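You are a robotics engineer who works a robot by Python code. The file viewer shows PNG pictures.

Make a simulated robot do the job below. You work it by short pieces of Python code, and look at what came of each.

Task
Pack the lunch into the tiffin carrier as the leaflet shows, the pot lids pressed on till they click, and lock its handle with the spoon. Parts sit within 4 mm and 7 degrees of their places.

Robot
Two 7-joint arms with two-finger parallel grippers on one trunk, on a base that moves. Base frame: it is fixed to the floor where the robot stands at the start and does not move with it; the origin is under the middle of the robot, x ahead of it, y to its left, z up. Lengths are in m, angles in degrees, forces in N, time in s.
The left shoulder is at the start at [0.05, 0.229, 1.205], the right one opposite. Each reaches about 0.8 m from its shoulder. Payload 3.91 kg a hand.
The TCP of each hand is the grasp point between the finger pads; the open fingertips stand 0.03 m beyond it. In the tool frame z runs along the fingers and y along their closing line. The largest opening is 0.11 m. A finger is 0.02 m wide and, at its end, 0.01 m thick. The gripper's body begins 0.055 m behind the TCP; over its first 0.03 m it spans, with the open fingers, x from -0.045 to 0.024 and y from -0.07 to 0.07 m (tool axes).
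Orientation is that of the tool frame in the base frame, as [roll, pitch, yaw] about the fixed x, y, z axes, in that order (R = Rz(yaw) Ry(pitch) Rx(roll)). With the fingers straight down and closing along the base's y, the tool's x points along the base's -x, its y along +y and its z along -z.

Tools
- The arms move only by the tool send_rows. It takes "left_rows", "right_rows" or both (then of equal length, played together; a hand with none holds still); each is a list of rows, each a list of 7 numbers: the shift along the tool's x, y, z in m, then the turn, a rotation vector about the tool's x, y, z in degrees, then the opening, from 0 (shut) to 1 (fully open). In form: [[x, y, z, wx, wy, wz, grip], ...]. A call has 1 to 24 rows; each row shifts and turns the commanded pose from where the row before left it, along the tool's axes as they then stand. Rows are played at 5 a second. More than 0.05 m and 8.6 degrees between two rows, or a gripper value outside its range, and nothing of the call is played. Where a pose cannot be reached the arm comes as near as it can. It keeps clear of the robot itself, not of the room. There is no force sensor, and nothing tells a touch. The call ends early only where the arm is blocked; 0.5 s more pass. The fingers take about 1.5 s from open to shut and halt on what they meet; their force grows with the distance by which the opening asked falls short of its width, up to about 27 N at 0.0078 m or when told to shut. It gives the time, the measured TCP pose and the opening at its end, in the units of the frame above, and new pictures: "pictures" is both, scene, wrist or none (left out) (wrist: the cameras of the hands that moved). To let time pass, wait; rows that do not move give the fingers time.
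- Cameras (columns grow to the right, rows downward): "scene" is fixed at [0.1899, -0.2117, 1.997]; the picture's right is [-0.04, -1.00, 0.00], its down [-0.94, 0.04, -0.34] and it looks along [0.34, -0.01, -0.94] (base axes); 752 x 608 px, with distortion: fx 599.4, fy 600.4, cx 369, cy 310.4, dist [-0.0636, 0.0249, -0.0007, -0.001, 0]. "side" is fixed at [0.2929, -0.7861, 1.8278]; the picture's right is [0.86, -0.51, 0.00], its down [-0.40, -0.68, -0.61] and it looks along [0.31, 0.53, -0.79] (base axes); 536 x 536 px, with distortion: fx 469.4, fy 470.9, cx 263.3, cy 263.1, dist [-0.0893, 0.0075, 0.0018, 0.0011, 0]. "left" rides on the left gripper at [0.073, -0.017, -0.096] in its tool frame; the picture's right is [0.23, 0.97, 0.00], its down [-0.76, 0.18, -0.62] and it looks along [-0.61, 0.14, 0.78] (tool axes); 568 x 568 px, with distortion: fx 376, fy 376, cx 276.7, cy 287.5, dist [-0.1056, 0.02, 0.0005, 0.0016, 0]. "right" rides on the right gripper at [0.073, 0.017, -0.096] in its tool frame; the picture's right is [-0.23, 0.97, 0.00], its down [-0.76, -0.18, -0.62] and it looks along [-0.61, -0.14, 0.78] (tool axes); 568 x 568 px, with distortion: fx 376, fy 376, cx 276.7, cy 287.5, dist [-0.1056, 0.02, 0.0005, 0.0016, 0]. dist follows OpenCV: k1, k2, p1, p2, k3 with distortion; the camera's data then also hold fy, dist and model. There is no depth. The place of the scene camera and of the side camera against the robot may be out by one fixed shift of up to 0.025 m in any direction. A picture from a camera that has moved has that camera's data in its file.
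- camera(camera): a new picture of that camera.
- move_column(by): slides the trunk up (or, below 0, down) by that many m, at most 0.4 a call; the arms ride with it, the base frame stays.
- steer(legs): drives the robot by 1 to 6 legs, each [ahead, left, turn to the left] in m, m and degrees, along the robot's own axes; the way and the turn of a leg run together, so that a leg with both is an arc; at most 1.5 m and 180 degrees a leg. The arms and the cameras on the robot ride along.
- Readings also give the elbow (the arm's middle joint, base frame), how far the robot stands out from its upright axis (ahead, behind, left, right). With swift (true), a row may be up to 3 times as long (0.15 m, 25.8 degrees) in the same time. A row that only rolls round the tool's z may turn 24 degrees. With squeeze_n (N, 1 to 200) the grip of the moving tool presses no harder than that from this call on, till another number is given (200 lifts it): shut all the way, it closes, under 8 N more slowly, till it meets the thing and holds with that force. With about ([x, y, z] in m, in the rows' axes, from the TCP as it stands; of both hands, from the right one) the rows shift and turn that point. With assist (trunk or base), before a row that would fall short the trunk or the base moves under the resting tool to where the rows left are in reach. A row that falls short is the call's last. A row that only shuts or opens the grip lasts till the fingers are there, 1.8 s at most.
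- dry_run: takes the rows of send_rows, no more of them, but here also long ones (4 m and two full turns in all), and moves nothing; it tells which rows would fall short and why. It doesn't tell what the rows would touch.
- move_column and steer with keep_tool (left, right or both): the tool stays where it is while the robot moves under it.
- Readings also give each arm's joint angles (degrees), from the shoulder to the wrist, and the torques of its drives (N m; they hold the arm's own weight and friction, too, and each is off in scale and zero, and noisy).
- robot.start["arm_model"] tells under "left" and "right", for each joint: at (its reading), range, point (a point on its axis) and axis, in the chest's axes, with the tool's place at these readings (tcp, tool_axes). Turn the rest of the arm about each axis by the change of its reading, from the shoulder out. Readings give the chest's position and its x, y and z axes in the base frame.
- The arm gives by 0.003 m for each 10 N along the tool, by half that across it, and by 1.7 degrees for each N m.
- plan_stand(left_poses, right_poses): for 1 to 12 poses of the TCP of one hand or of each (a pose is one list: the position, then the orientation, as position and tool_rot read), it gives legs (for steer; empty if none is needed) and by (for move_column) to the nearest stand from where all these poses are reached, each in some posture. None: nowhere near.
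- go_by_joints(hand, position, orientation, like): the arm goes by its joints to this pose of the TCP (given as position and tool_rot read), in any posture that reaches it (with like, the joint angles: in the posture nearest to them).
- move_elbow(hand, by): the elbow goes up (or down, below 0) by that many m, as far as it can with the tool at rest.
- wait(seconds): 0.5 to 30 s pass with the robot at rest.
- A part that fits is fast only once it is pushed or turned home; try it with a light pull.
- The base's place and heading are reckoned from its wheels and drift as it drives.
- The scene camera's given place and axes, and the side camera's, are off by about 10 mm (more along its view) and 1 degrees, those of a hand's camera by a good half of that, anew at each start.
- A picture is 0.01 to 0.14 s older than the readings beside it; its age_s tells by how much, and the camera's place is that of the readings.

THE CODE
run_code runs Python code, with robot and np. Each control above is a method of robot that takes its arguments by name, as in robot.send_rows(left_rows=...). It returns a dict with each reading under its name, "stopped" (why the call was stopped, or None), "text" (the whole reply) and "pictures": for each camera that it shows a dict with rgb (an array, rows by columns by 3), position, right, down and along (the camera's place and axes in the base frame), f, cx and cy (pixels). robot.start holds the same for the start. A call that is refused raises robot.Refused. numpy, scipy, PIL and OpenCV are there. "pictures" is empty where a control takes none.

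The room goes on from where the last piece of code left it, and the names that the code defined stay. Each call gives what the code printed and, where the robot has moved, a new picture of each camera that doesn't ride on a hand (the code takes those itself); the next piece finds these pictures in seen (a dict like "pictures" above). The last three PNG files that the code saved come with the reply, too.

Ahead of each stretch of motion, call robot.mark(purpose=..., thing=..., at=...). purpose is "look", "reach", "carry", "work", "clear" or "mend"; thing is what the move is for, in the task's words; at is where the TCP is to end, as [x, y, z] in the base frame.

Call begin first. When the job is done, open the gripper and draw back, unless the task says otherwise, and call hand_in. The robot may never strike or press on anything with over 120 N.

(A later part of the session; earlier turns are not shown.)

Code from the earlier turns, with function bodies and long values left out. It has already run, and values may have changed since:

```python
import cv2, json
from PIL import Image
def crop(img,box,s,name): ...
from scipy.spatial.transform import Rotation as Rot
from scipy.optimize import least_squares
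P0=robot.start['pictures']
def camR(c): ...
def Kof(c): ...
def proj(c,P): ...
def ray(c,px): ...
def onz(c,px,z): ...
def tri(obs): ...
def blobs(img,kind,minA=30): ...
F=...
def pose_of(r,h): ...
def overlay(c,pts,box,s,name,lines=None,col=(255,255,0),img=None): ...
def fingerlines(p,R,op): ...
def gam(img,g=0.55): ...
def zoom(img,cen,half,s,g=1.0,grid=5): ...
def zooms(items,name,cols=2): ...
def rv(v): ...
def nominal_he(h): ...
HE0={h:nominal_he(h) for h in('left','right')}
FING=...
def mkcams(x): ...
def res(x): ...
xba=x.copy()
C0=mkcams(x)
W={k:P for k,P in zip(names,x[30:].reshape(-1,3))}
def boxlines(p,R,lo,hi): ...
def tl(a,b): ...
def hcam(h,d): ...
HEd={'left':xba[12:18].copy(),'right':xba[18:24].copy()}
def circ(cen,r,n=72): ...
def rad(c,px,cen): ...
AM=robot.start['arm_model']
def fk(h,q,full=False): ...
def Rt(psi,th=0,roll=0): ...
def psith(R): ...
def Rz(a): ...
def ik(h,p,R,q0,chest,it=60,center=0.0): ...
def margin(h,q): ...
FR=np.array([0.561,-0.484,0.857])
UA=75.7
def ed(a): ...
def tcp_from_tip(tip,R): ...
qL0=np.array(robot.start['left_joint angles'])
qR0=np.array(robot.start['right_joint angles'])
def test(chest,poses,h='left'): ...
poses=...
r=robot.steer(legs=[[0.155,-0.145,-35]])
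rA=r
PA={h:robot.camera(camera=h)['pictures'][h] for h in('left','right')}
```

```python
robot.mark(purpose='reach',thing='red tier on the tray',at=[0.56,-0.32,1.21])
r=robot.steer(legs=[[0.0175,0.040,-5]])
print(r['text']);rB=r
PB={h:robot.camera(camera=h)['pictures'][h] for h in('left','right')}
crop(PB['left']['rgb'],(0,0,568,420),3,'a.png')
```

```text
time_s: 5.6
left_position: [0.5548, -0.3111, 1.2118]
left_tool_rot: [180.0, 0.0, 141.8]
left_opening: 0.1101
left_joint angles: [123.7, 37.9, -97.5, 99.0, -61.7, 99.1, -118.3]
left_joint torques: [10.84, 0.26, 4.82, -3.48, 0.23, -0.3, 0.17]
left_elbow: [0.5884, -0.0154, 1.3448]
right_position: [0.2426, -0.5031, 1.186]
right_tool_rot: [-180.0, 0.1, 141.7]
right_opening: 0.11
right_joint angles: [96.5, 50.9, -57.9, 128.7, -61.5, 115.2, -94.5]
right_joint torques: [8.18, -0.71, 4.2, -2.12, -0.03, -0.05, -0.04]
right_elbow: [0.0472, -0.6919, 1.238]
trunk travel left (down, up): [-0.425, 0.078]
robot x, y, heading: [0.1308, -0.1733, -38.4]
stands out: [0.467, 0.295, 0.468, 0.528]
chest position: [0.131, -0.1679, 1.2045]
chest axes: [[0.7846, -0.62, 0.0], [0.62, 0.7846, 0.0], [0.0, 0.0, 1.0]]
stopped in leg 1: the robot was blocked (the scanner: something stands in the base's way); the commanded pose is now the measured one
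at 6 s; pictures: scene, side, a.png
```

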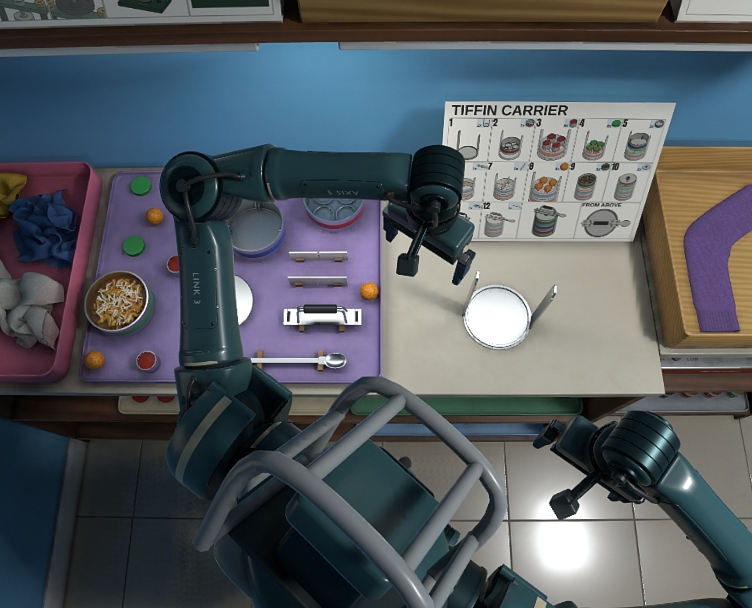

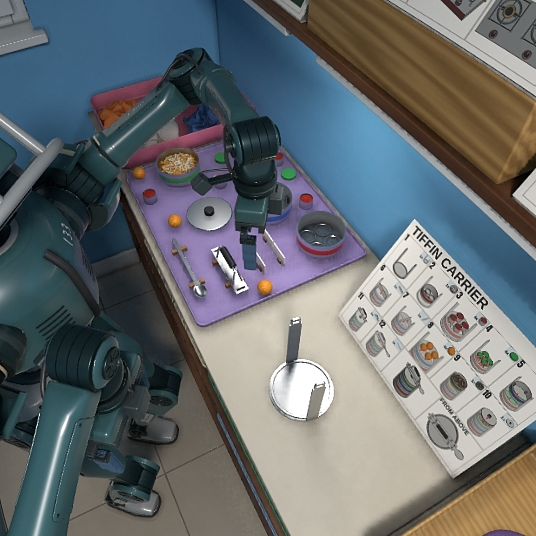

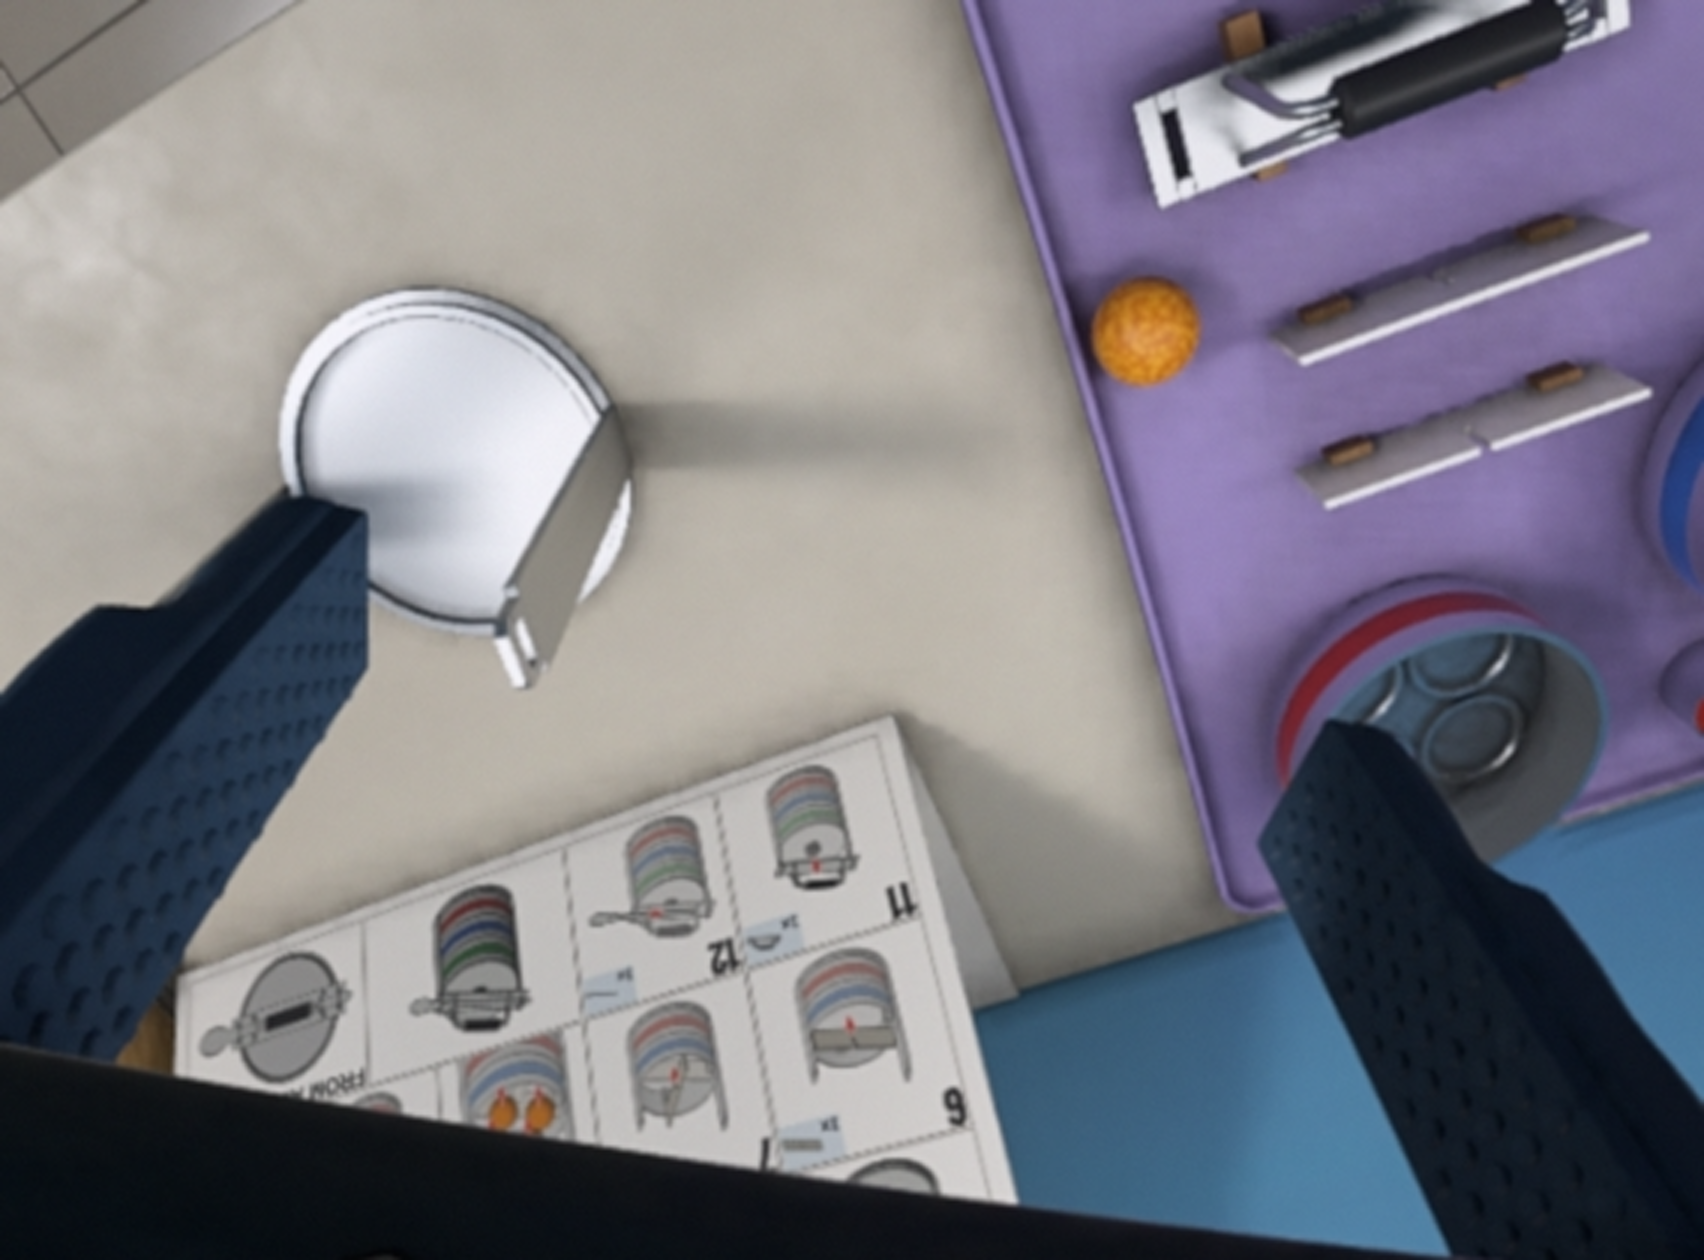

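```python
CHEST=(np.array([0.131,-0.168,1.205]),Rz(-38.32))
test(CHEST,[p for p in poses if p[0] in('G1','pot','lidhi','redB')])
def cam2tool(h,c):
    t,M=HE0[h];R=camR(c)@M.T;return c['position']-R@t,R
def avgpose(ps,w=None):
    w=np.ones(len(ps)) if w is None else np.array(w,float)
    return np.average([p for p,_ in ps],axis=0,weights=w),Rot.from_matrix([R for _,R in ps]).mean(weights=w).as_matrix()
def dpose(a,b): return np.r_[(a[0]-b[0])*1000,np.degrees(Rot.from_matrix(a[1]@b[1].T).as_rotvec())].round(2)
for nm,rr,PP in(('0',robot.start,P0),('A',rA,PA),('B',rB,PB)):
    for h in('left','right'): print(nm,h,dpose(cam2tool(h,PP[h]),pose_of(rr,h)))
CMD={h:avgpose([pose_of(rB,h),cam2tool(h,PB[h])]) for h in('left','right')}
GRIP={'left':1.0,'right':1.0}
LAST={'r':rB};LOG=[];V={}
def state(h):
    p,R=CMD[h];ps,th,ro=psith(R);return p.copy(),ps,th,ro
PSI={'left':141.7,'right':141.7}
def plan(h,wps,v=0.04,w=7.5,blend=0.05,acc=0.016):
    """wps: dicts with p (TCP), psi, th, ro, g (opening in m), v (row step on the way to it), b (blend radius)"""
    p,R=CMD[h];ps,th,ro=psith(R);ps+=360*round((PSI[h]-ps)/360)
    K=[np.r_[p,ps,th,ro,GRIP[h]*.11]];vs=[];bs=[0]
    for d in wps:
        k=K[-1].copy()
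        for key,sl in(('p',slice(0,3)),('psi',3),('th',4),('ro',5),('g',6)):
            if key in d: k[sl]=d[key]
        if 'tip' in d: k[:3]=tcp_from_tip(d['tip'],Rt(*k[3:6]))
        if 'd' in d: k[:3]+=d['d']
        K.append(k);vs.append(d.get('v',v));bs.append(d.get('b',blend))
    def ln(a,b): return max(np.linalg.norm(a[:3]-b[:3]),np.linalg.norm(a[3:6]-b[3:6])*v/w,1e-6)
    Ls=[ln(K[i],K[i+1]) for i in range(len(K)-1)];pts=[K[0]];vv=[vs[0]]
    cut=[0]+[min(bs[i],Ls[i-1]*(.5 if i>1 else .8),Ls[i]*(.5 if i<len(Ls)-1 else .8)) for i in range(1,len(K)-1)]+[0]
    for i in range(len(Ls)):
        a=K[i]+(K[i+1]-K[i])*cut[i]/Ls[i];b=K[i+1]-(K[i+1]-K[i])*cut[i+1]/Ls[i]
        for s in np.linspace(0,1,60)[1:]: pts.append(a+(b-a)*s);vv.append(vs[i])
        if i+1<len(Ls) and cut[i+1]>0:
            c=K[i+1]+(K[i+2]-K[i+1])*cut[i+1]/Ls[i+1]
            for s in np.linspace(0,1,30)[1:]: pts.append((1-s)**2*b+2*s*(1-s)*K[i+1]+s*s*c);vv.append(vs[i]*(1-s)+vs[i+1]*s)
    pts=np.array(pts);vv=np.array(vv)
    ds=np.array([ln(pts[i],pts[i+1]) for i in range(len(pts)-1)])
    vv[0]=min(vv[0],acc*.7);vv[-1]=min(vv[-1],acc*.5)
    for i in range(1,len(vv)): vv[i]=min(vv[i],np.sqrt(vv[i-1]**2+2*acc*ds[i-1]))
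    for i in range(len(vv)-2,-1,-1): vv[i]=min(vv[i],np.sqrt(vv[i+1]**2+2*acc*ds[i]))
    T=np.r_[0,np.cumsum(ds/((vv[1:]+vv[:-1])/2))];n=max(1,int(np.ceil(T[-1]-.05)))
    tt=np.linspace(0,T[-1],n+1)[1:]
    return np.array([np.interp(tt,T,pts[:,j]) for j in range(7)]).T
def torows(h,path):
    p,R=CMD[h];rows=[]
    for k in path:
        R2=Rt(*k[3:6]);rows.append([float(x) for x in np.r_[R.T@(k[:3]-p),np.degrees(Rot.from_matrix(R.T@R2).as_rotvec()),np.clip(k[6]/.11,0,1)]]);p,R=k[:3],R2
    return rows
def simq(h,path,verbose=True):
    q=np.array(LAST['r'][h+'_joint angles']);out=[];worst=0
    for k in path:
        q,e,pts=ik(h,k[:3],Rt(*k[3:6]),q,CHEST,it=20,center=.05);out.append(q);worst=max(worst,e)
    out=np.array(out)
    if verbose: print('rows',len(path),'err',round(worst,4),'minmargin',np.min([margin(h,q) for q in out],0).round(0),'end',out[-1].round(0))
    return out
def run(h,path,dry=False,**kw):
    path=np.atleast_2d(path);n=len(path);m=int(np.ceil(n/24));r=None
    for ch in np.array_split(path,m):
        rows=torows(h,ch)
        if dry: print(robot.dry_run(**{h+'_rows':rows})['text']);return
        r=robot.send_rows(**{h+'_rows':rows},**kw);LAST['r']=r
        CMD[h]=(ch[-1,:3].copy(),Rt(*ch[-1,3:6]));GRIP[h]=float(np.clip(ch[-1,6]/.11,0,1));PSI[h]=ch[-1,3]
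        d=dpose(pose_of(r,h),CMD[h]);LOG.append((h,CMD[h],r))
        extra=[l for l in r['text'].split('\n') if not l.startswith(('time_s','left_','right_','trunk tr','robot x','stands out','chest'))]
        print(f"t={r['time_s']} read-cmd",d,'open',r[h+'_opening'],'q',r[h+'_joint angles'],'chestz',r['chest position'][2],extra or '')
        if r['stopped']:
            print('STOPPED',r['stopped']);CMD[h]=pose_of(r,h);break
    return r
def go(h,wps,**kw):
    pk={k:kw.pop(k) for k in('v','w','blend','acc') if k in kw}
    return run(h,plan(h,wps,**pk),**kw)
def grip(h,g,n=1,**kw):
    p,ps,th,ro=state(h);ps+=360*round((PSI[h]-ps)/360)
    return run(h,np.array([np.r_[p,ps,th,ro,g]]*n),**kw)
def snap(name,h='left'):
    c=robot.camera(camera=h)['pictures'][h];r=LAST['r']
    V[name]=dict(h=h,raw=c,cmd=(CMD[h][0].copy(),CMD[h][1].copy()),read=pose_of(r,h),camp=cam2tool(h,c),op=r[h+'_opening'],r=r,grp='B')
    print(name,'cam-cmd',dpose(V[name]['camp'],CMD[h]));return c
for nm,rr,PP in(('0',robot.start,P0),('A',rA,PA),('B',rB,PB)):
    for h in('left','right'):
        V[h[0]+nm]=dict(h=h,raw=PP[h],cmd=None,read=pose_of(rr,h),camp=cam2tool(h,PP[h]),op=.11,r=rr,grp=nm)
path=plan('left',[dict(p=[.68,-.19,1.13],psi=215),dict(tip=[.765,-.161,1.0],psi=267.2,g=.05)])
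simq('left',path);run('left',path,dry=True)
```

```text
G1       psi   215 err0.000 [  82.   75. -122.   34.  -67.   49. -149.] elbow [0.57 0.16 1.18]
redB     psi   267 err0.000 [  90.   60. -108.   83.  -88.   73.  -32.] elbow [0.61 0.08 1.2 ]
pot      psi   121 err0.000 [  88.   13. -110.   78. -104.   56. -129.] elbow [ 0.58 -0.17  1.19]
pot      psi   211 err0.000 [  87.    1. -111.   62.  -98.   83.  -47.] elbow [ 0.55 -0.22  1.18]
pot      psi   301 err0.000 [  84.   -2. -107.   44.  -74.   92.   24.] elbow [ 0.53 -0.23  1.16]
pot      psi    31 err0.000 [  84.   12. -104.   63.  -69.   64.  114.] elbow [ 0.58 -0.18  1.17]
lidhi    psi   256 err0.000 [ 113.    7. -108.   64.  -63.   87.  -13.] elbow [ 0.55 -0.18  1.32]
0 left [ 1.07  0.05 -0.94 -0.09 -0.17  0.07]
0 right [-0.44 -0.86 -2.79  0.02  0.14  0.01]
A left [ 0.58  0.6  -2.39  0.05  0.16 -0.05]
A right [ 0.17  0.67 -1.36  0.09  0.08 -0.14]
B left [ 0.99  0.93  0.33 -0.03  0.07 -0.12]
B right [-0.94 -1.8  -2.29  0.1   0.15  0.03]
rows 19 err 0.0 minmargin [41. 62. 23. 42. 88. 17. 56.] end [ 115.   59. -124.   86.  -76.   80.  -33.]
every row is in reach
at 6 s; pictures: scene, side
```

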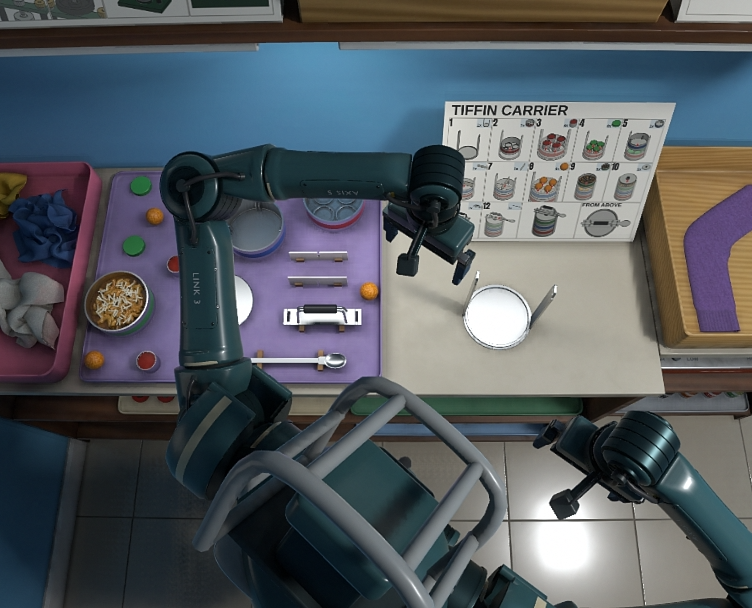

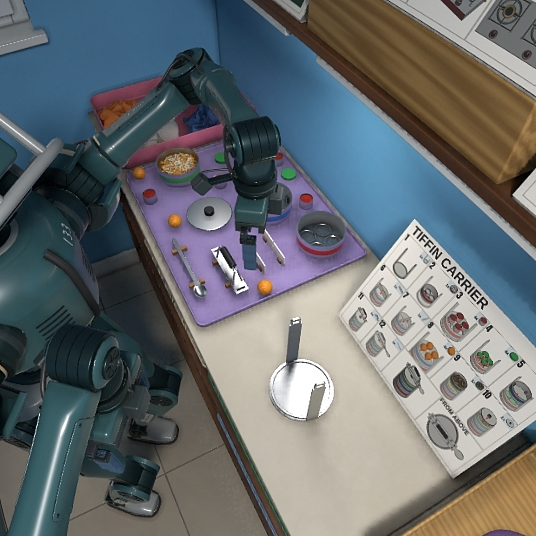

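```python
robot.mark(purpose='reach',thing='red tier',at=[0.765,-0.161,1.02])
go('left',[dict(p=[.68,-.205,1.11],psi=205,g=.09)])
c=snap('a1');crop(c['rgb'],(0,0,568,420),3,'a.png')
go('left',[dict(tip=[.765,-.161,0.99],psi=267.2,g=.06)])
c=snap('a2');crop(c['rgb'],(0,0,568,420),3,'b.png')
```

```text
t=8.7 read-cmd [-0.5  -0.1  -1.4   0.02 -0.12 -0.2 ] open 0.0899 q [120.6, 58.7, -112.6, 100.2, -74.1, 91.3, -78.2] chestz 1.2032 ["left joints allow a turn about the tool's z of: [90.0, -250.0]"]
a1 cam-cmd [-0.57  0.41 -0.95 -0.12  0.04 -0.09]
t=11.6 read-cmd [-1.18 -0.11 -0.1   0.12 -0.07 -0.1 ] open 0.0602 q [111.1, 60.9, -118.9, 86.2, -79.2, 80.6, -32.7] chestz 1.2038 ["left joints allow a turn about the tool's z of: [140.0, -210.0]"]
a2 cam-cmd [-0.8   0.26 -0.68 -0.1  -0.02 -0.16]
at 12 s; pictures: scene, side, a.png, b.png
```

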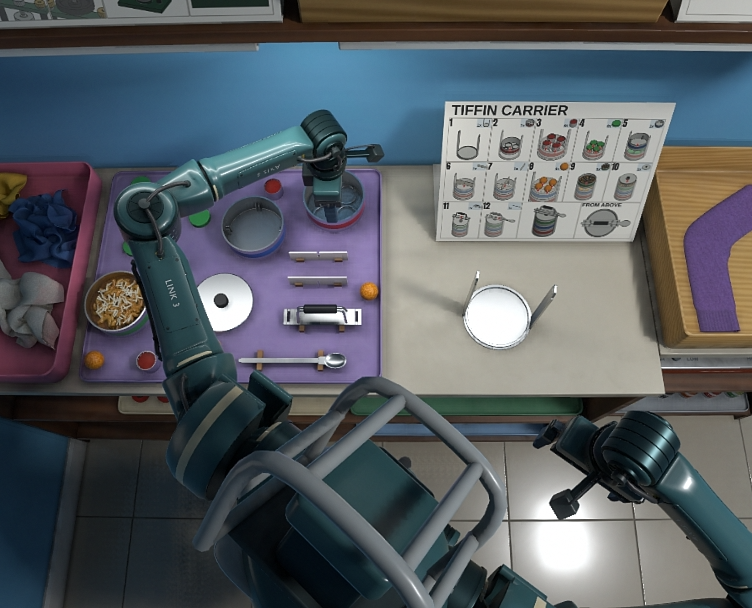

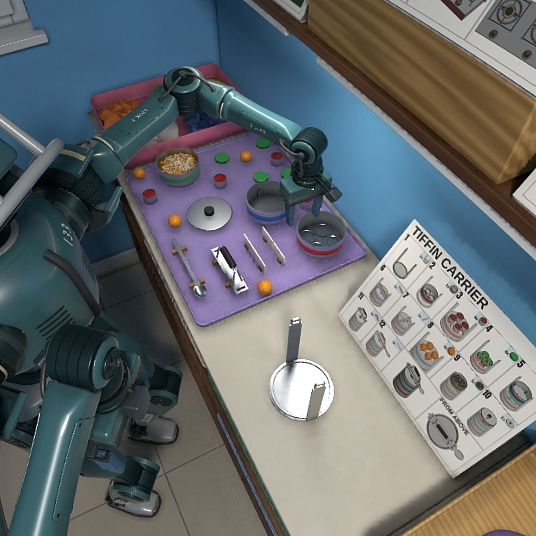

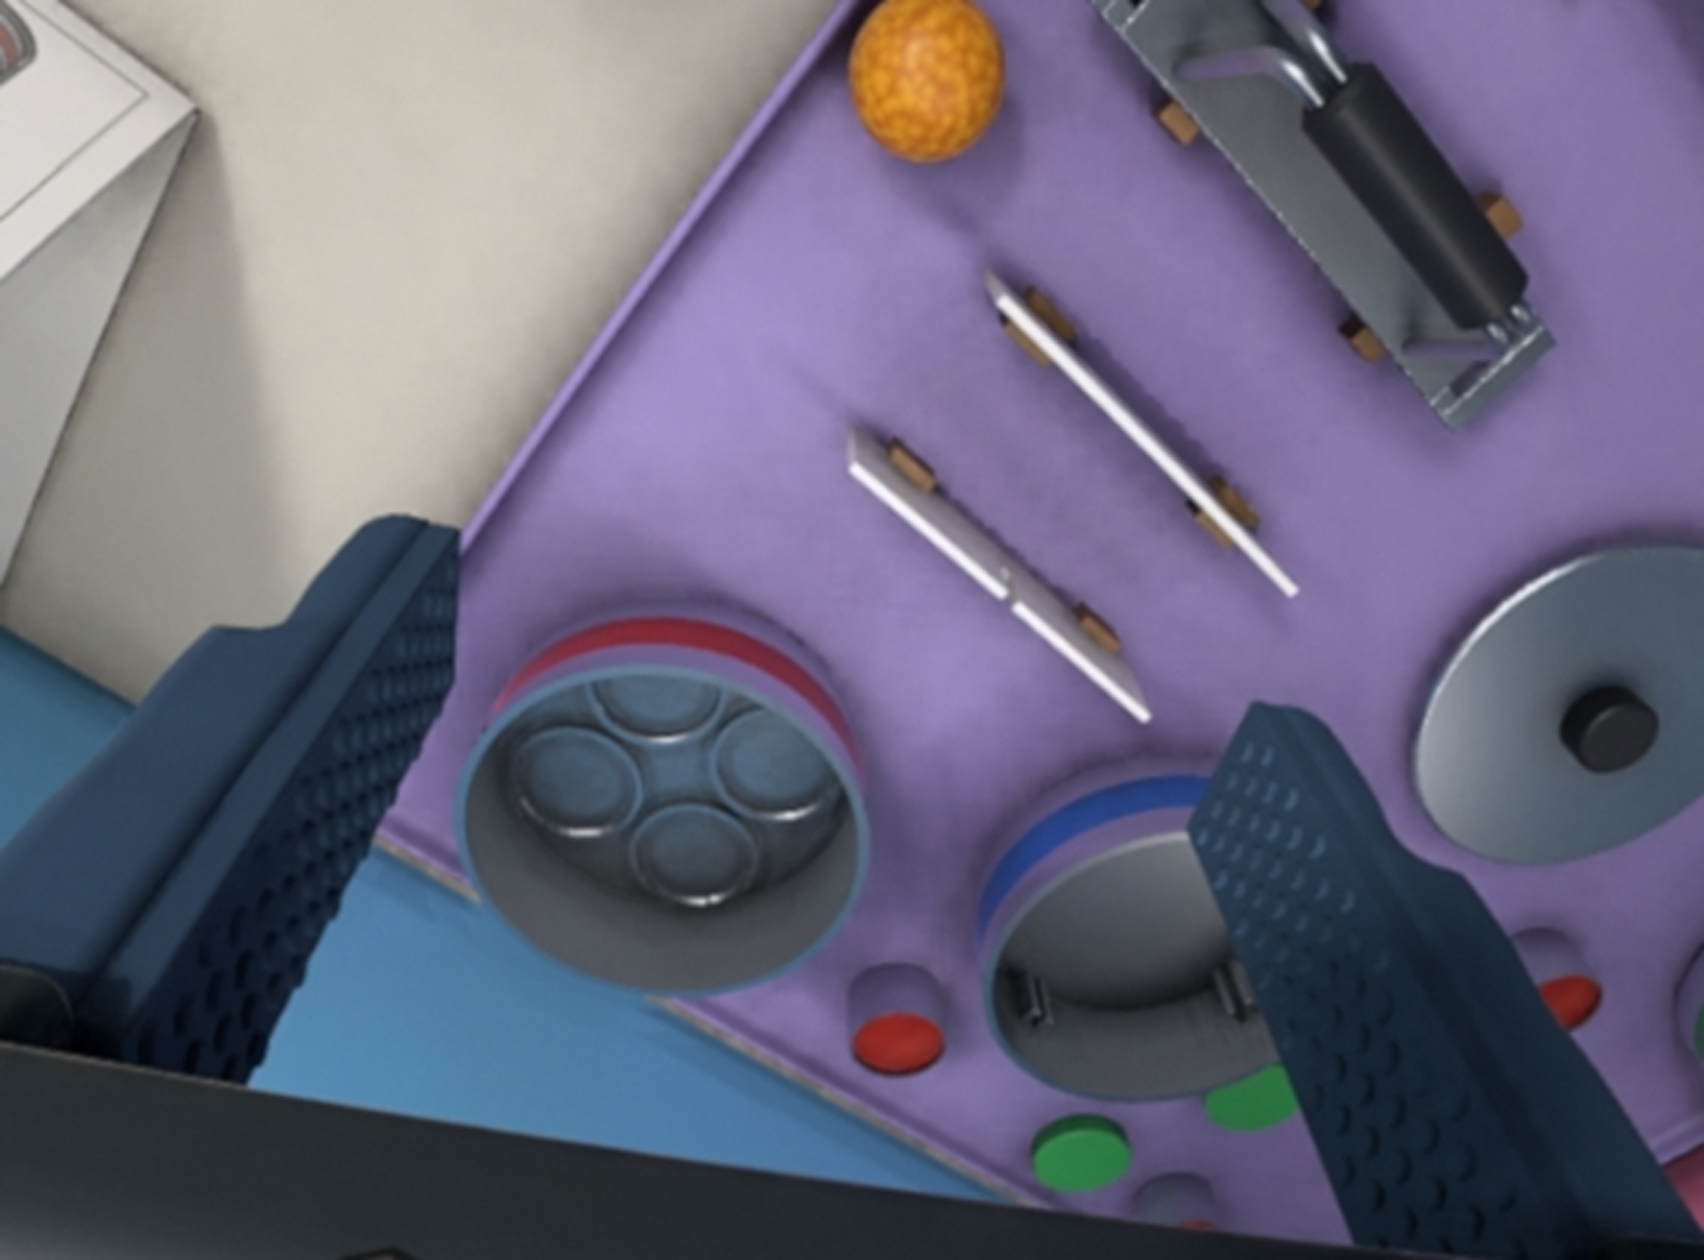

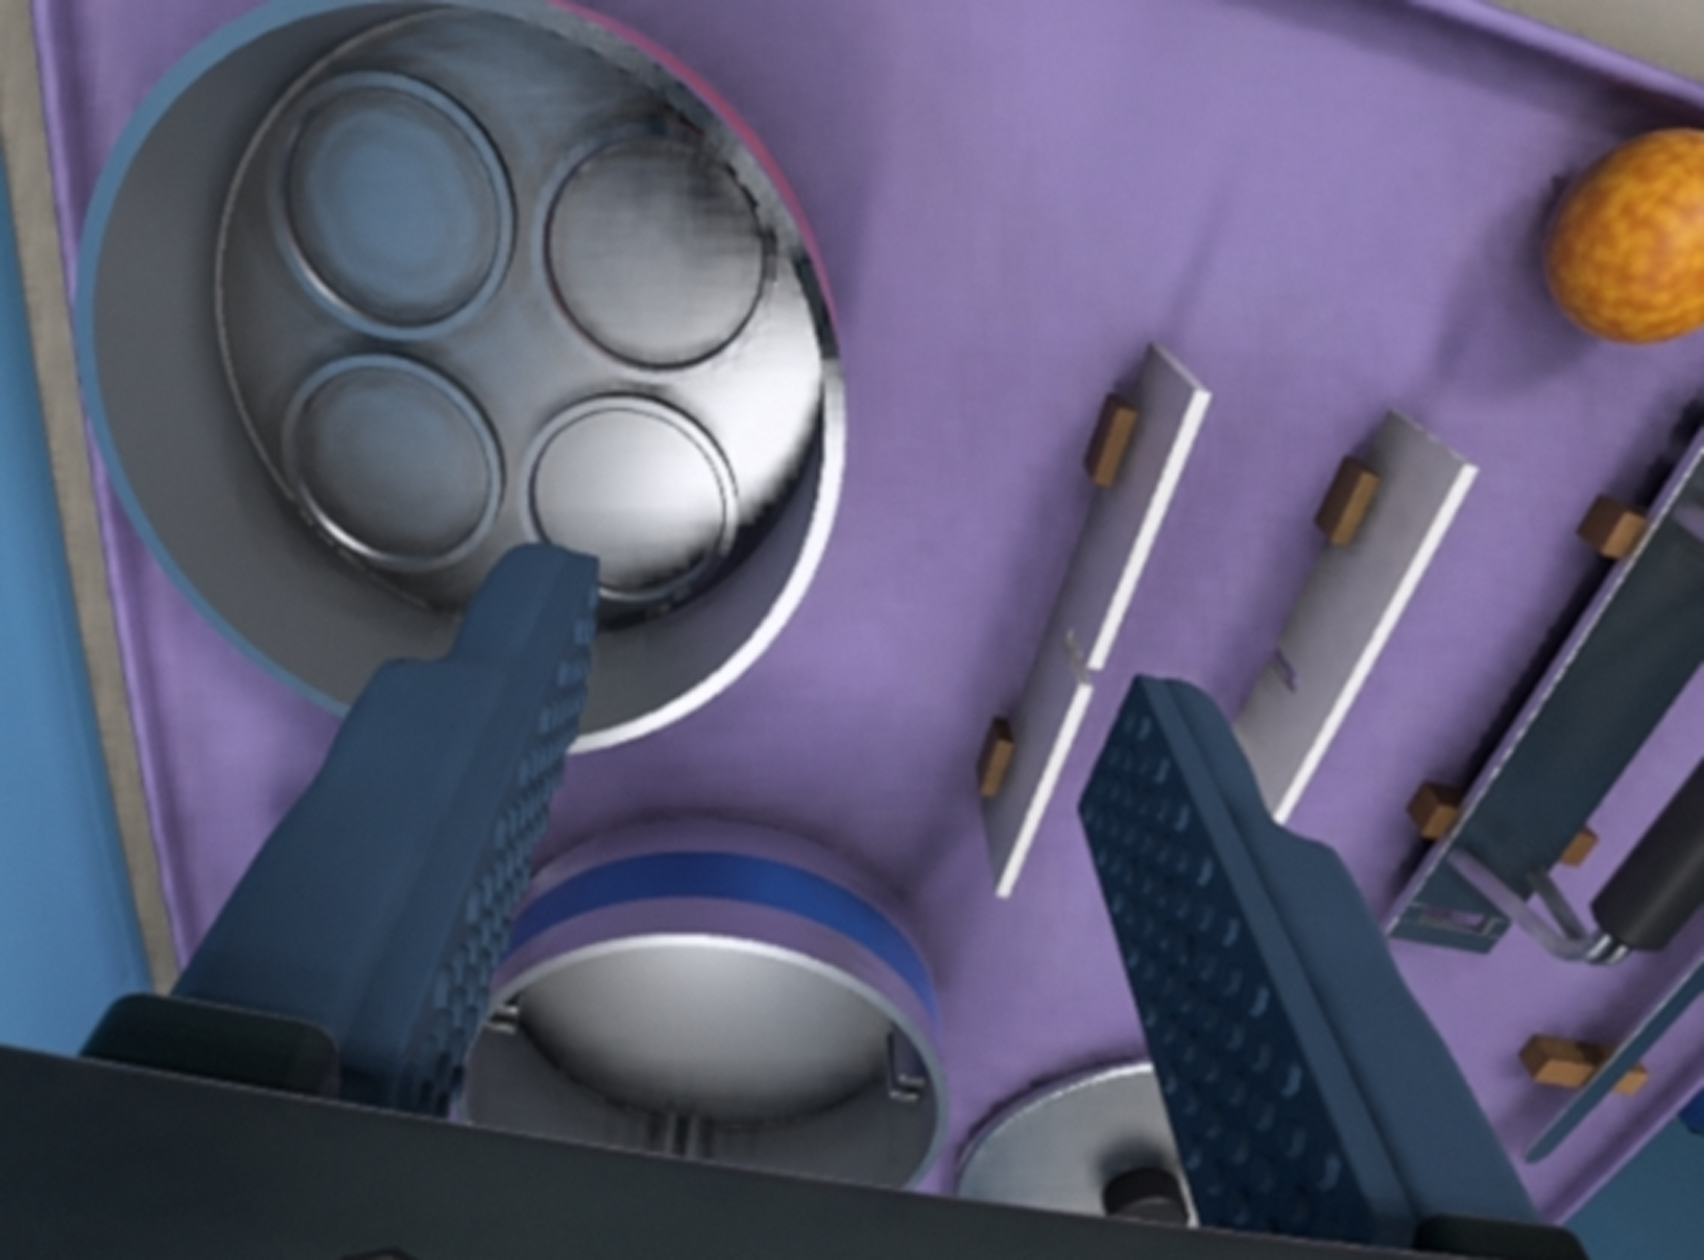

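```python
def u3(X,Y): return ((X+.5)/3-.5,(Y+.5)/3-.5)
OBS={}
OBS['lA']={k:u3(*v) for k,v in dict(dBr=(1268,460),dBl=(1598,362),dAr=(1284,595),dAl=(1592,506),dAs=(1436,549),O3=(1121,420),hNR=(1121,207),hFR=(1142,305),hNL=(1591,62),hFL=(1592,169),leaf=(858,764),leafb=(962,1032),R2=(1657,796),uL=(499,718)).items()}
OBS['lB']={k:u3(*v) for k,v in dict(dBr=(1303,361),dBl=(1648,235),dAr=(1328,504),dAl=(1650,391),dAs=(1485,449),O3=(1146,332),hNR=(1132,103),hFR=(1161,207),hFL=(1629,25),leaf=(892,715),leafb=(1018,995),uL=(514,660)).items()}
OBS['a1']={k:u3(*v) for k,v in dict(dBr=(1001,300),dBl=(1295,592),dAr=(853,465),dAl=(1148,718),dAs=(1010,602),O3=(926,76),hFL=(1453,430),hNL=(1556,340),leaf=(197,107),R2=(898,1043),knob=(1617,735),G2=(1081,1153)).items()}
OBS['a2']={k:u3(*v) for k,v in dict(dAr=(1203,391),dAl=(1003,896),dAs=(1090,677),dBr=(1470,466),hFL=(1390,935),hNL=(1490,950),spoontip=(1531,1160)).items()}
def patches(items,name,half=10,s=10,cols=8,g=1.0):
    ims=[]
    for img,u,lab in items:
        M=np.array([[s,0,(half-u[0])*s],[0,s,(half-u[1])*s]],float)
        im=cv2.warpAffine(gam(img,g) if g!=1 else img,M,(2*half*s,2*half*s),flags=cv2.INTER_CUBIC)
        cv2.drawMarker(im,(half*s,half*s),(0,255,0),cv2.MARKER_CROSS,10,1);cv2.putText(im,lab,(2,12),0,.45,(255,255,0),1);ims.append(im)
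    while len(ims)%cols: ims.append(np.zeros_like(ims[0]))
    Image.fromarray(np.vstack([np.hstack(ims[i:i+cols]) for i in range(0,len(ims),cols)])).save(name)
it=[(V[v]['raw']['rgb'],u,v+' '+k) for v in OBS for k,u in OBS[v].items() if k not in('O3','R2','knob','G2')]
FO={'a1':[((1,-1),u3(460,530)),((1,1),u3(1253,702)),((-1,1),u3(1188,826))],'a2':[((1,-1),u3(599,558)),((1,1),u3(1137,675)),((-1,1),u3(1079,805))]}
it+=[(gam(V[v]['raw']['rgb'],.7),u,v+str(k)) for v in FO for k,u in FO[v]]
patches(it,'a.png')
```

```text
at 12 s; pictures: a.png
```

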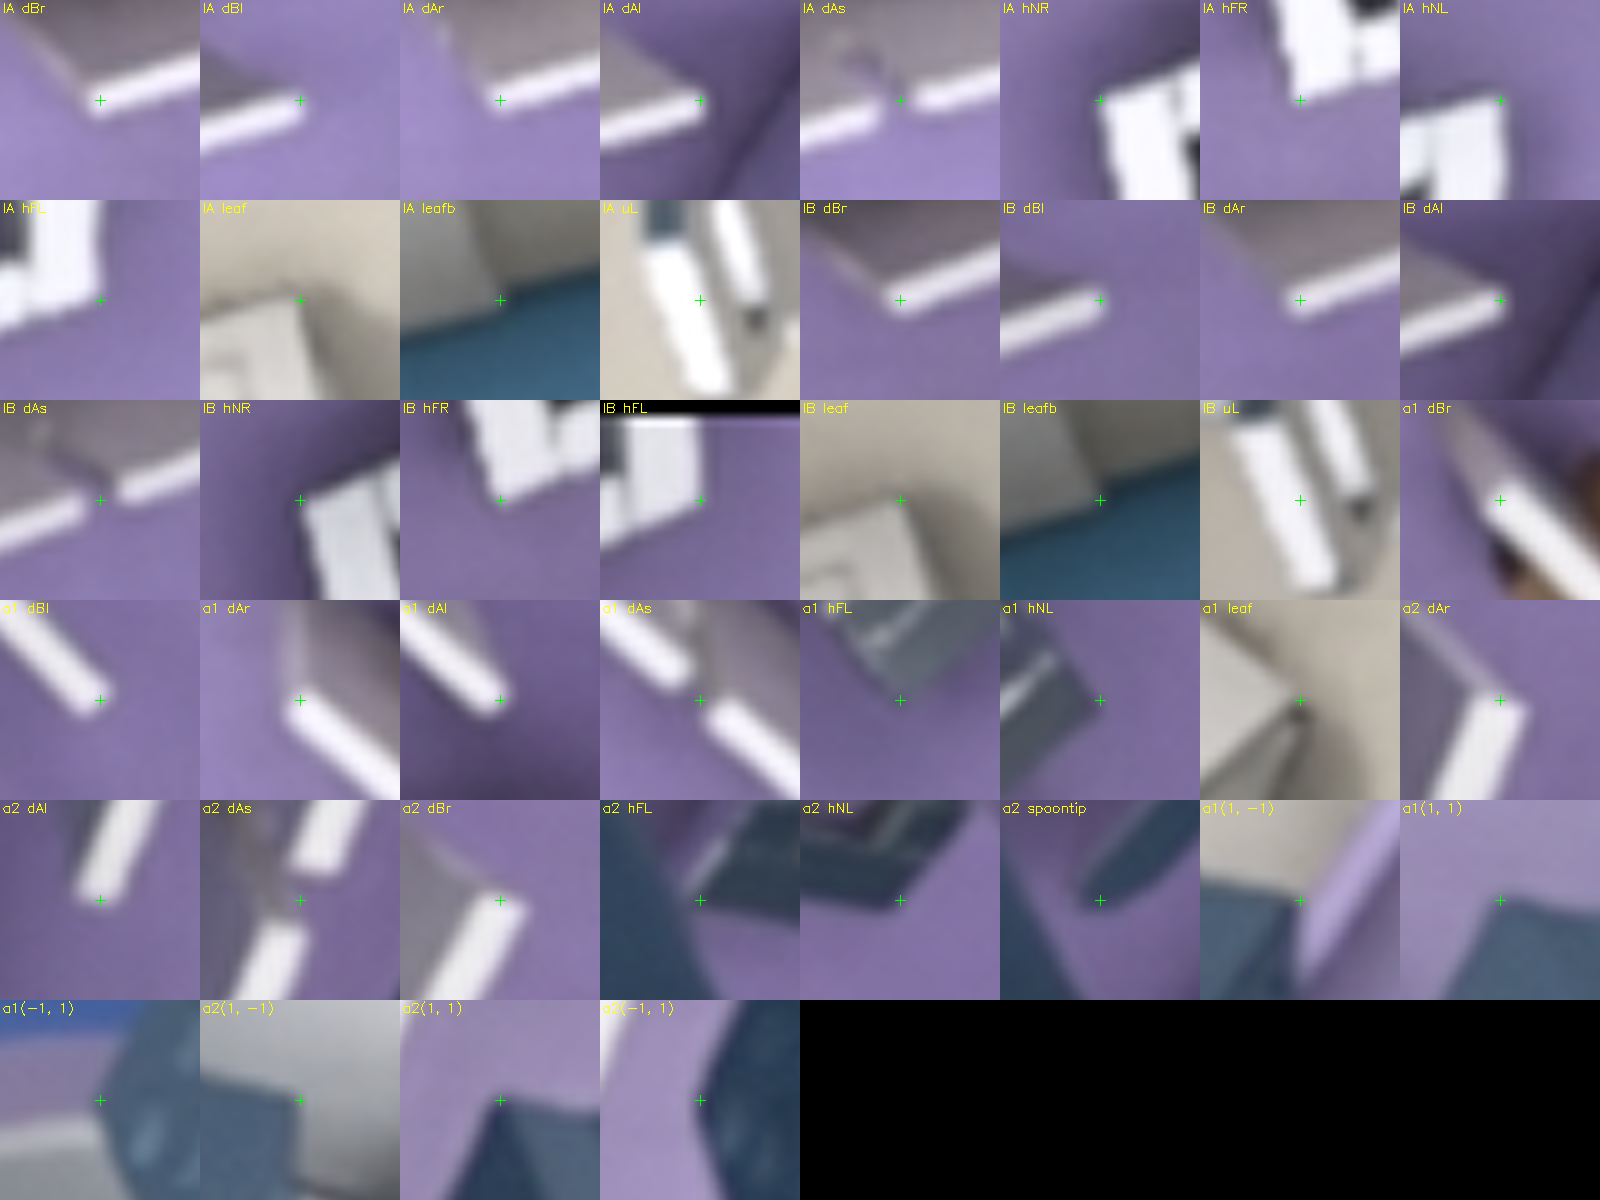

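```python
cor={'lA':dict(dBr=(-10,4),dBl=(3,9),dAr=(-10,2),dAl=(4,5),dAs=(-3,9),hNR=(-2,-2),hFR=(-6,3),hNL=(3,-5),leaf=(-3,-8),leafb=(6,-2),uL=(-14,18)),
'lB':dict(dBr=(-9,3),dBl=(3,4),dAr=(-10,3),dAl=(4,3),dAs=(0,-1),hNR=(2,2),hFR=(-4,6),hFL=(3,8),leaf=(0,-2),leafb=(4,-3),uL=(-16,5)),
'a1':dict(dBr=(-3,-7),dBl=(0,6),dAr=(-6,2),dAl=(1,6),dAs=(-2,-1),hFL=(0,-2),hNL=(2,8)),
'a2':dict(dAr=(4,1),dAl=(-2,3),dAs=(0,-2),dBr=(5,1),hFL=(-12,2),hNL=(-8,12),spoontip=(-18,10))}
for v in cor:
    for k,d in cor[v].items(): OBS[v][k]=(OBS[v][k][0]+d[0]/10,OBS[v][k][1]+d[1]/10)
fc={'a1':[(-2,-3),(-8,-3),(-10,6)],'a2':[(0,-3),(-8,-2),(-5,2)]}
FOBS=[(h,np.sign(q[0]),np.sign(q[1]),.11,u) for h in FING for q,u in FING[h]]
for v in FO:
    for (sg,u),d in zip(FO[v],fc[v]): FOBS.append(('left',sg[0],sg[1],V[v]['op'],(u[0]+d[0]/10,u[1]+d[1]/10)))
for cn,vn in(('scene','scene'),('side','side'),('left','l0'),('right','r0')):
    OBS[vn]={k:F[k][cn] for k in F if cn in F[k] and k not in('bluetop','greentop','redtop','fr')}
OBS['scene'].update(leaf=(436.3,241),dAs=(317.3,251.9),hFL=(283.3,308.5),R4=(145.8,360.2),O4=(93.8,359.7));OBS['side'].update(leaf=(338.5,314.3),dAs=(273.3,241.5))
PAR={'he_left':HEd['left'].copy(),'he_right':HEd['right'].copy(),'fing':xba[27:30].copy(),'g0':np.zeros(3),'gA':np.zeros(3)}
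for i,n in enumerate(('scene','side')): PAR['c_'+n]=np.r_[C0[n]['position']-P0[n]['position'],xba[6*i+3:6*i+6]]
for k in W: PAR['P_'+k]=W[k].copy()
PAR['P_leaf']=np.array([.7377,-.3756,.864]);PAR['P_leafb']=np.array([.93,-.385,.857]);PAR['P_dAs']=(W['dAl']+W['dAr'])/2;PAR['P_hFL']=W['hNL']+[.033,0,0]
def basepose(v):
    ps=[v['read'],v['camp']]+([v['cmd']] if v['cmd'] is not None else [])
    return avgpose(ps,[1,1,1.0][:len(ps)])
def toolpose(n,P=None):
    P=PAR if P is None else P;v=V[n]
    if 'base' not in v: v['base']=basepose(v)
    p,R=v['base'];d=P.get('v_'+n)
    if d is not None: p=p+d[:3];R=rv(d[3:])@R
    if v['grp']!='B':
        g=P['g'+v['grp']];Rg=rv(np.array([0,0,g[2]]));p=Rg@p+[g[0],g[1],0];R=Rg@R
    return p,R
def cam(n,P=None):
    P=PAR if P is None else P
    if n in('scene','side') or V[n]['h'] in('scene','side'):
        k=n if n in('scene','side') else V[n]['h']
        c=dict(P0[k] if n==k else V[n]['raw']);d=P['c_'+k];c['R']=camR(P0[k])@rv(d[3:]);c['position']=P0[k]['position']+d[:3];return c
    v=V[n];p,R=toolpose(n,P);t,M=HE0[v['h']];d=P['he_'+v['h']];c=dict(v['raw']);c['R']=R@M@rv(d[3:]);c['position']=p+R@(t+d[:3]);return c
EDG=[]   # (view, fn(P,c,dirs)->residual px, undistorted unit rays in camera axes, sigma)
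def camrays(c,px):
    u=cv2.undistortPointsIter(np.asarray(px,float).reshape(-1,1,2),Kof(c),np.array(c['dist'],float),None,None,(3,50,1e-10)).reshape(-1,2)
    d=np.c_[u,np.ones(len(u))];return d/np.linalg.norm(d,axis=1,keepdims=True)
EXTRA=[]
def resid(P,views=None,detail=False):
    r=[];lab=[];C={}
    def gc(n):
        if n not in C: C[n]=cam(n,P)
        return C[n]
    for n,o in OBS.items():
        if views is not None and n not in views: continue
        ks=list(o);e=proj(gc(n),np.array([P['P_'+k] for k in ks]))-np.array([o[k] for k in ks])
        sg=np.array([1.0 if k[0] in 'GRk' or k.startswith(('spoon','slot')) else .45 for k in ks]);r.append((e/sg[:,None]).ravel())
        if detail: print(n,{k:tuple(map(float,x.round(1))) for k,x in zip(ks,e) if np.abs(x).max()>.7},'rms',np.sqrt((e**2).mean()).round(2))
    for n,nm,fn,d,sg in EDG:
        if views is not None and n not in views: continue
        c=gc(n);e=fn(P,c,d@c['R'].T);r.append(e/sg)
        if detail: print(n,nm,len(e),'mean',e.mean().round(2),'rms',np.sqrt((e**2).mean()).round(2))
    for h,sx,sy,op,u in FOBS:
        f=P['fing'];e=proj(hcam(h,P['he_'+h]),[sx*(.01+f[0]),sy*(op/2+f[1]),.03+f[2]])[0]-u;r.append(e/.4)
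        if detail: print(h,sx,sy,op,e.round(1))
    for k,x in P.items():
        if k.startswith('he_'): r.append(x/[.008,.008,.008,.01,.01,.01])
        elif k.startswith('c_'): r.append(x/[.02,.02,.02,.02,.02,.02])
        elif k.startswith('v_'): r.append(x/[.0005,.0005,.0005,.001,.001,.001])
        elif k in('g0','gA'): r.append(x/[.01,.01,.02])
    r.append(P['fing']/[.001,.0003,.0005])
    for grp in(['G1','G2','G3','G4'],['O1','O2','O3','O4'],['R1','R2','R3','R4'],['dAl','dAr','dBl','dBr','dAs'],['hNL','hNR','hFR','hFL','slotL','slotR'],['uL','uR']):
        z=np.array([P['P_'+k][2] for k in grp]);r.append((z-z.mean())/.0003)
    for f in EXTRA: r.append(np.atleast_1d(f(P)))
    return np.concatenate(r)
def solve(keys,views=None,show=()):
    sl=np.cumsum([0]+[len(PAR[k]) for k in keys])
    def un(x):
        P=dict(PAR)
        for i,k in enumerate(keys): P[k]=x[sl[i]:sl[i+1]]
        return P
    s=least_squares(lambda x:resid(un(x),views),np.concatenate([PAR[k] for k in keys]),loss='soft_l1',f_scale=1.5,x_scale=.005,max_nfev=25)
    PAR.update({k:v.copy() for k,v in un(s.x).items()})
    cov=np.linalg.pinv(s.jac.T@s.jac);sd=np.sqrt(np.diag(cov));print('cost',round(s.cost,1),'n',len(s.fun))
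    for i,k in enumerate(keys):
        if any(k.startswith(p) for p in show): print(k,(PAR[k]*1000).round(1),'+-',(sd[sl[i]:sl[i+1]]*1000).round(1))
for n in('l0','r0','lA','lB','a1','a2'): PAR['v_'+n]=np.zeros(6)
import time;t0=time.time()
solve([k for k in PAR if k not in('P_fr','P_redtop','P_bluetop','P_greentop')],show=('he','g','fing','v_','P_','c_'));print(time.time()-t0)
_=resid(PAR,detail=True)
```

```text
cost 41.2 n 366
he_left [-11.3  -0.5  12.1   8.6   2.8  -0.3] +- [0.4 0.3 0.7 1.8 1.7 1. ]
he_right [ 0.2 -0.9  1.2 -0.5 -6.  -2.7] +- [0.5 0.6 0.7 2.9 3.2 1.5]
fing [-0.5  0.5 -0. ] +- [0.1 0.2 0.5]
g0 [-0.6 -6.1 14.8] +- [1.3 2.4 3.1]
gA [0.1 0.2 1.6] +- [0.9 1.4 1.8]
c_scene [-15.8 -18.5   9.4   0.  -18.4   0. ] +- [4.6 6.9 3.7 4.1 5.8 2.1]
c_side [  9.   -4.4  -6.9  -4.1 -12.  -10.6] +- [4.  3.6 6.3 4.2 3.8 3.2]
P_G1 [900.3 275.1 868.7] +- [2.5 2.5 2.2]
P_G2 [893.6 107.6 868.7] +- [1.9 1.9 2.2]
P_G3 [815.6 137.1 868.7] +- [2.1 1.9 2.2]
P_G4 [752.5 274.5 868.7] +- [2.1 2.2 2.2]
P_O1 [814.3 231.2 881.6] +- [1.4 1.6 1.4]
P_O2 [517.1  88.7 881.6] +- [1.  1.  1.4]
P_O3 [ 623.8 -223.8  881.7] +- [0.6 0.5 1.4]
P_O4 [498.4 324.  881.7] +- [1.4 1.6 1.4]
P_R1 [892.7 174.6 889.9] +- [2.7 2.8 2.6]
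P_R2 [870.9 -24.  889.9] +- [2.2 1.8 2.6]
P_R3 [696.2 171.9 889.9] +- [2.1 1.7 2.6]
P_R4 [491.7 215.  889.9] +- [1.6 1.7 2.6]
P_knob [615.2  76.7 883.2] +- [1.  1.4 1.8]
P_spoontip [490.4  36.4 877.3] +- [1.1 1.2 1.7]
P_spoonbowl [ 481.8 -154.5  879.4] +- [2.1 1.3 3.9]
P_slotL [576.4 -61.3 878.9] +- [1.6 1.3 1.3]
P_slotR [ 571.1 -197.2  878.9] +- [1.4 1.2 1.3]
P_dAl [708.3 -62.8 899. ] +- [0.5 0.7 1.2]
P_dAr [ 704.  -182.2  899. ] +- [0.5 0.5 1.2]
P_dBl [653.5 -61.1 899.1] +- [0.5 0.7 1.2]
P_dBr [ 649.1 -180.1  899.1] +- [0.5 0.4 1.1]
P_hNL [560.2 -51.1 879. ] +- [0.6 0.7 1.2]
P_hNR [ 554.2 -206.6  878.9] +- [0.6 0.5 1.3]
P_hFR [ 587.7 -207.5  878.9] +- [0.6 0.5 1.3]
P_uL [ 582.2 -414.7 1045. ] +- [0.8 0.9 1.7]
P_uR [ 550.1 -547.6 1045. ] +- [1.3 1.3 1.7]
P_leaf [ 740.7 -369.2  861.3] +- [1.  0.9 2.1]
P_leafb [ 940.5 -377.4  850.8] +- [32.1  6.7 31.3]
P_dAs [ 706.4 -122.9  898.9] +- [0.5 0.6 1.2]
P_hFL [593.4 -52.2 879. ] +- [0.6 0.7 1.2]
v_l0 [-0.1  0.  -0.1  0.1  0.1 -0.2] +- [0.5 0.5 0.5 1.  1.  1. ]
v_r0 [ 0.1 -0.  -0.  -0.1 -0.   0.1] +- [0.5 0.5 0.5 1.  1.  1. ]
v_lA [ 0.   0.   0.  -0.3  0.   0. ] +- [0.5 0.5 0.4 1.  0.9 1. ]
v_lB [ 0.1  0.3  0.   0.2 -0.4  0.3] +- [0.5 0.5 0.4 0.9 1.  0.9]
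v_a1 [-0.5 -0.4 -0.1 -0.3  0.4  0. ] +- [0.4 0.4 0.4 1.  1.  0.9]
v_a2 [ 0.3  0.1  0.1  0.2 -0.  -0.4] +- [0.5 0.4 0.5 1.  1.  1. ]
9.9284188747406
lA {} rms 0.18
lB {} rms 0.18
a1 {} rms 0.23
a2 {} rms 0.16
scene {'leaf': (-0.8, -0.2)} rms 0.23
side {'hNR': (-0.8, 0.2), 'leaf': (-0.9, 0.8)} rms 0.29
l0 {} rms 0.14
r0 {'dBl': (0.7, -0.2), 'hNR': (-0.7, 0.2)} rms 0.38
left 1.0 -1.0 0.11 [-0.  -0.2]
left -1.0 -1.0 0.11 [ 0.1 -0.1]
left 1.0 1.0 0.11 [0. 0.]
left -1.0 1.0 0.11 [-0.1 -1.6]
right 1.0 -1.0 0.11 [-0.2 -0.3]
right -1.0 -1.0 0.11 [0.2 0.3]
right 1.0 1.0 0.11 [0.1 0.2]
right -1.0 1.0 0.11 [-0.1 -0.2]
left 1 -1 0.0899 [0.2 0.4]
left 1 1 0.0899 [0.3 0. ]
left -1 1 0.0899 [0.1 0.2]
left 1 -1 0.0602 [-0.2  0.3]
left 1 1 0.0602 [-0.  -0.1]
left -1 1 0.0602 [-0.6  0.2]
at 12 s; pictures: none, as the robot has not moved
```

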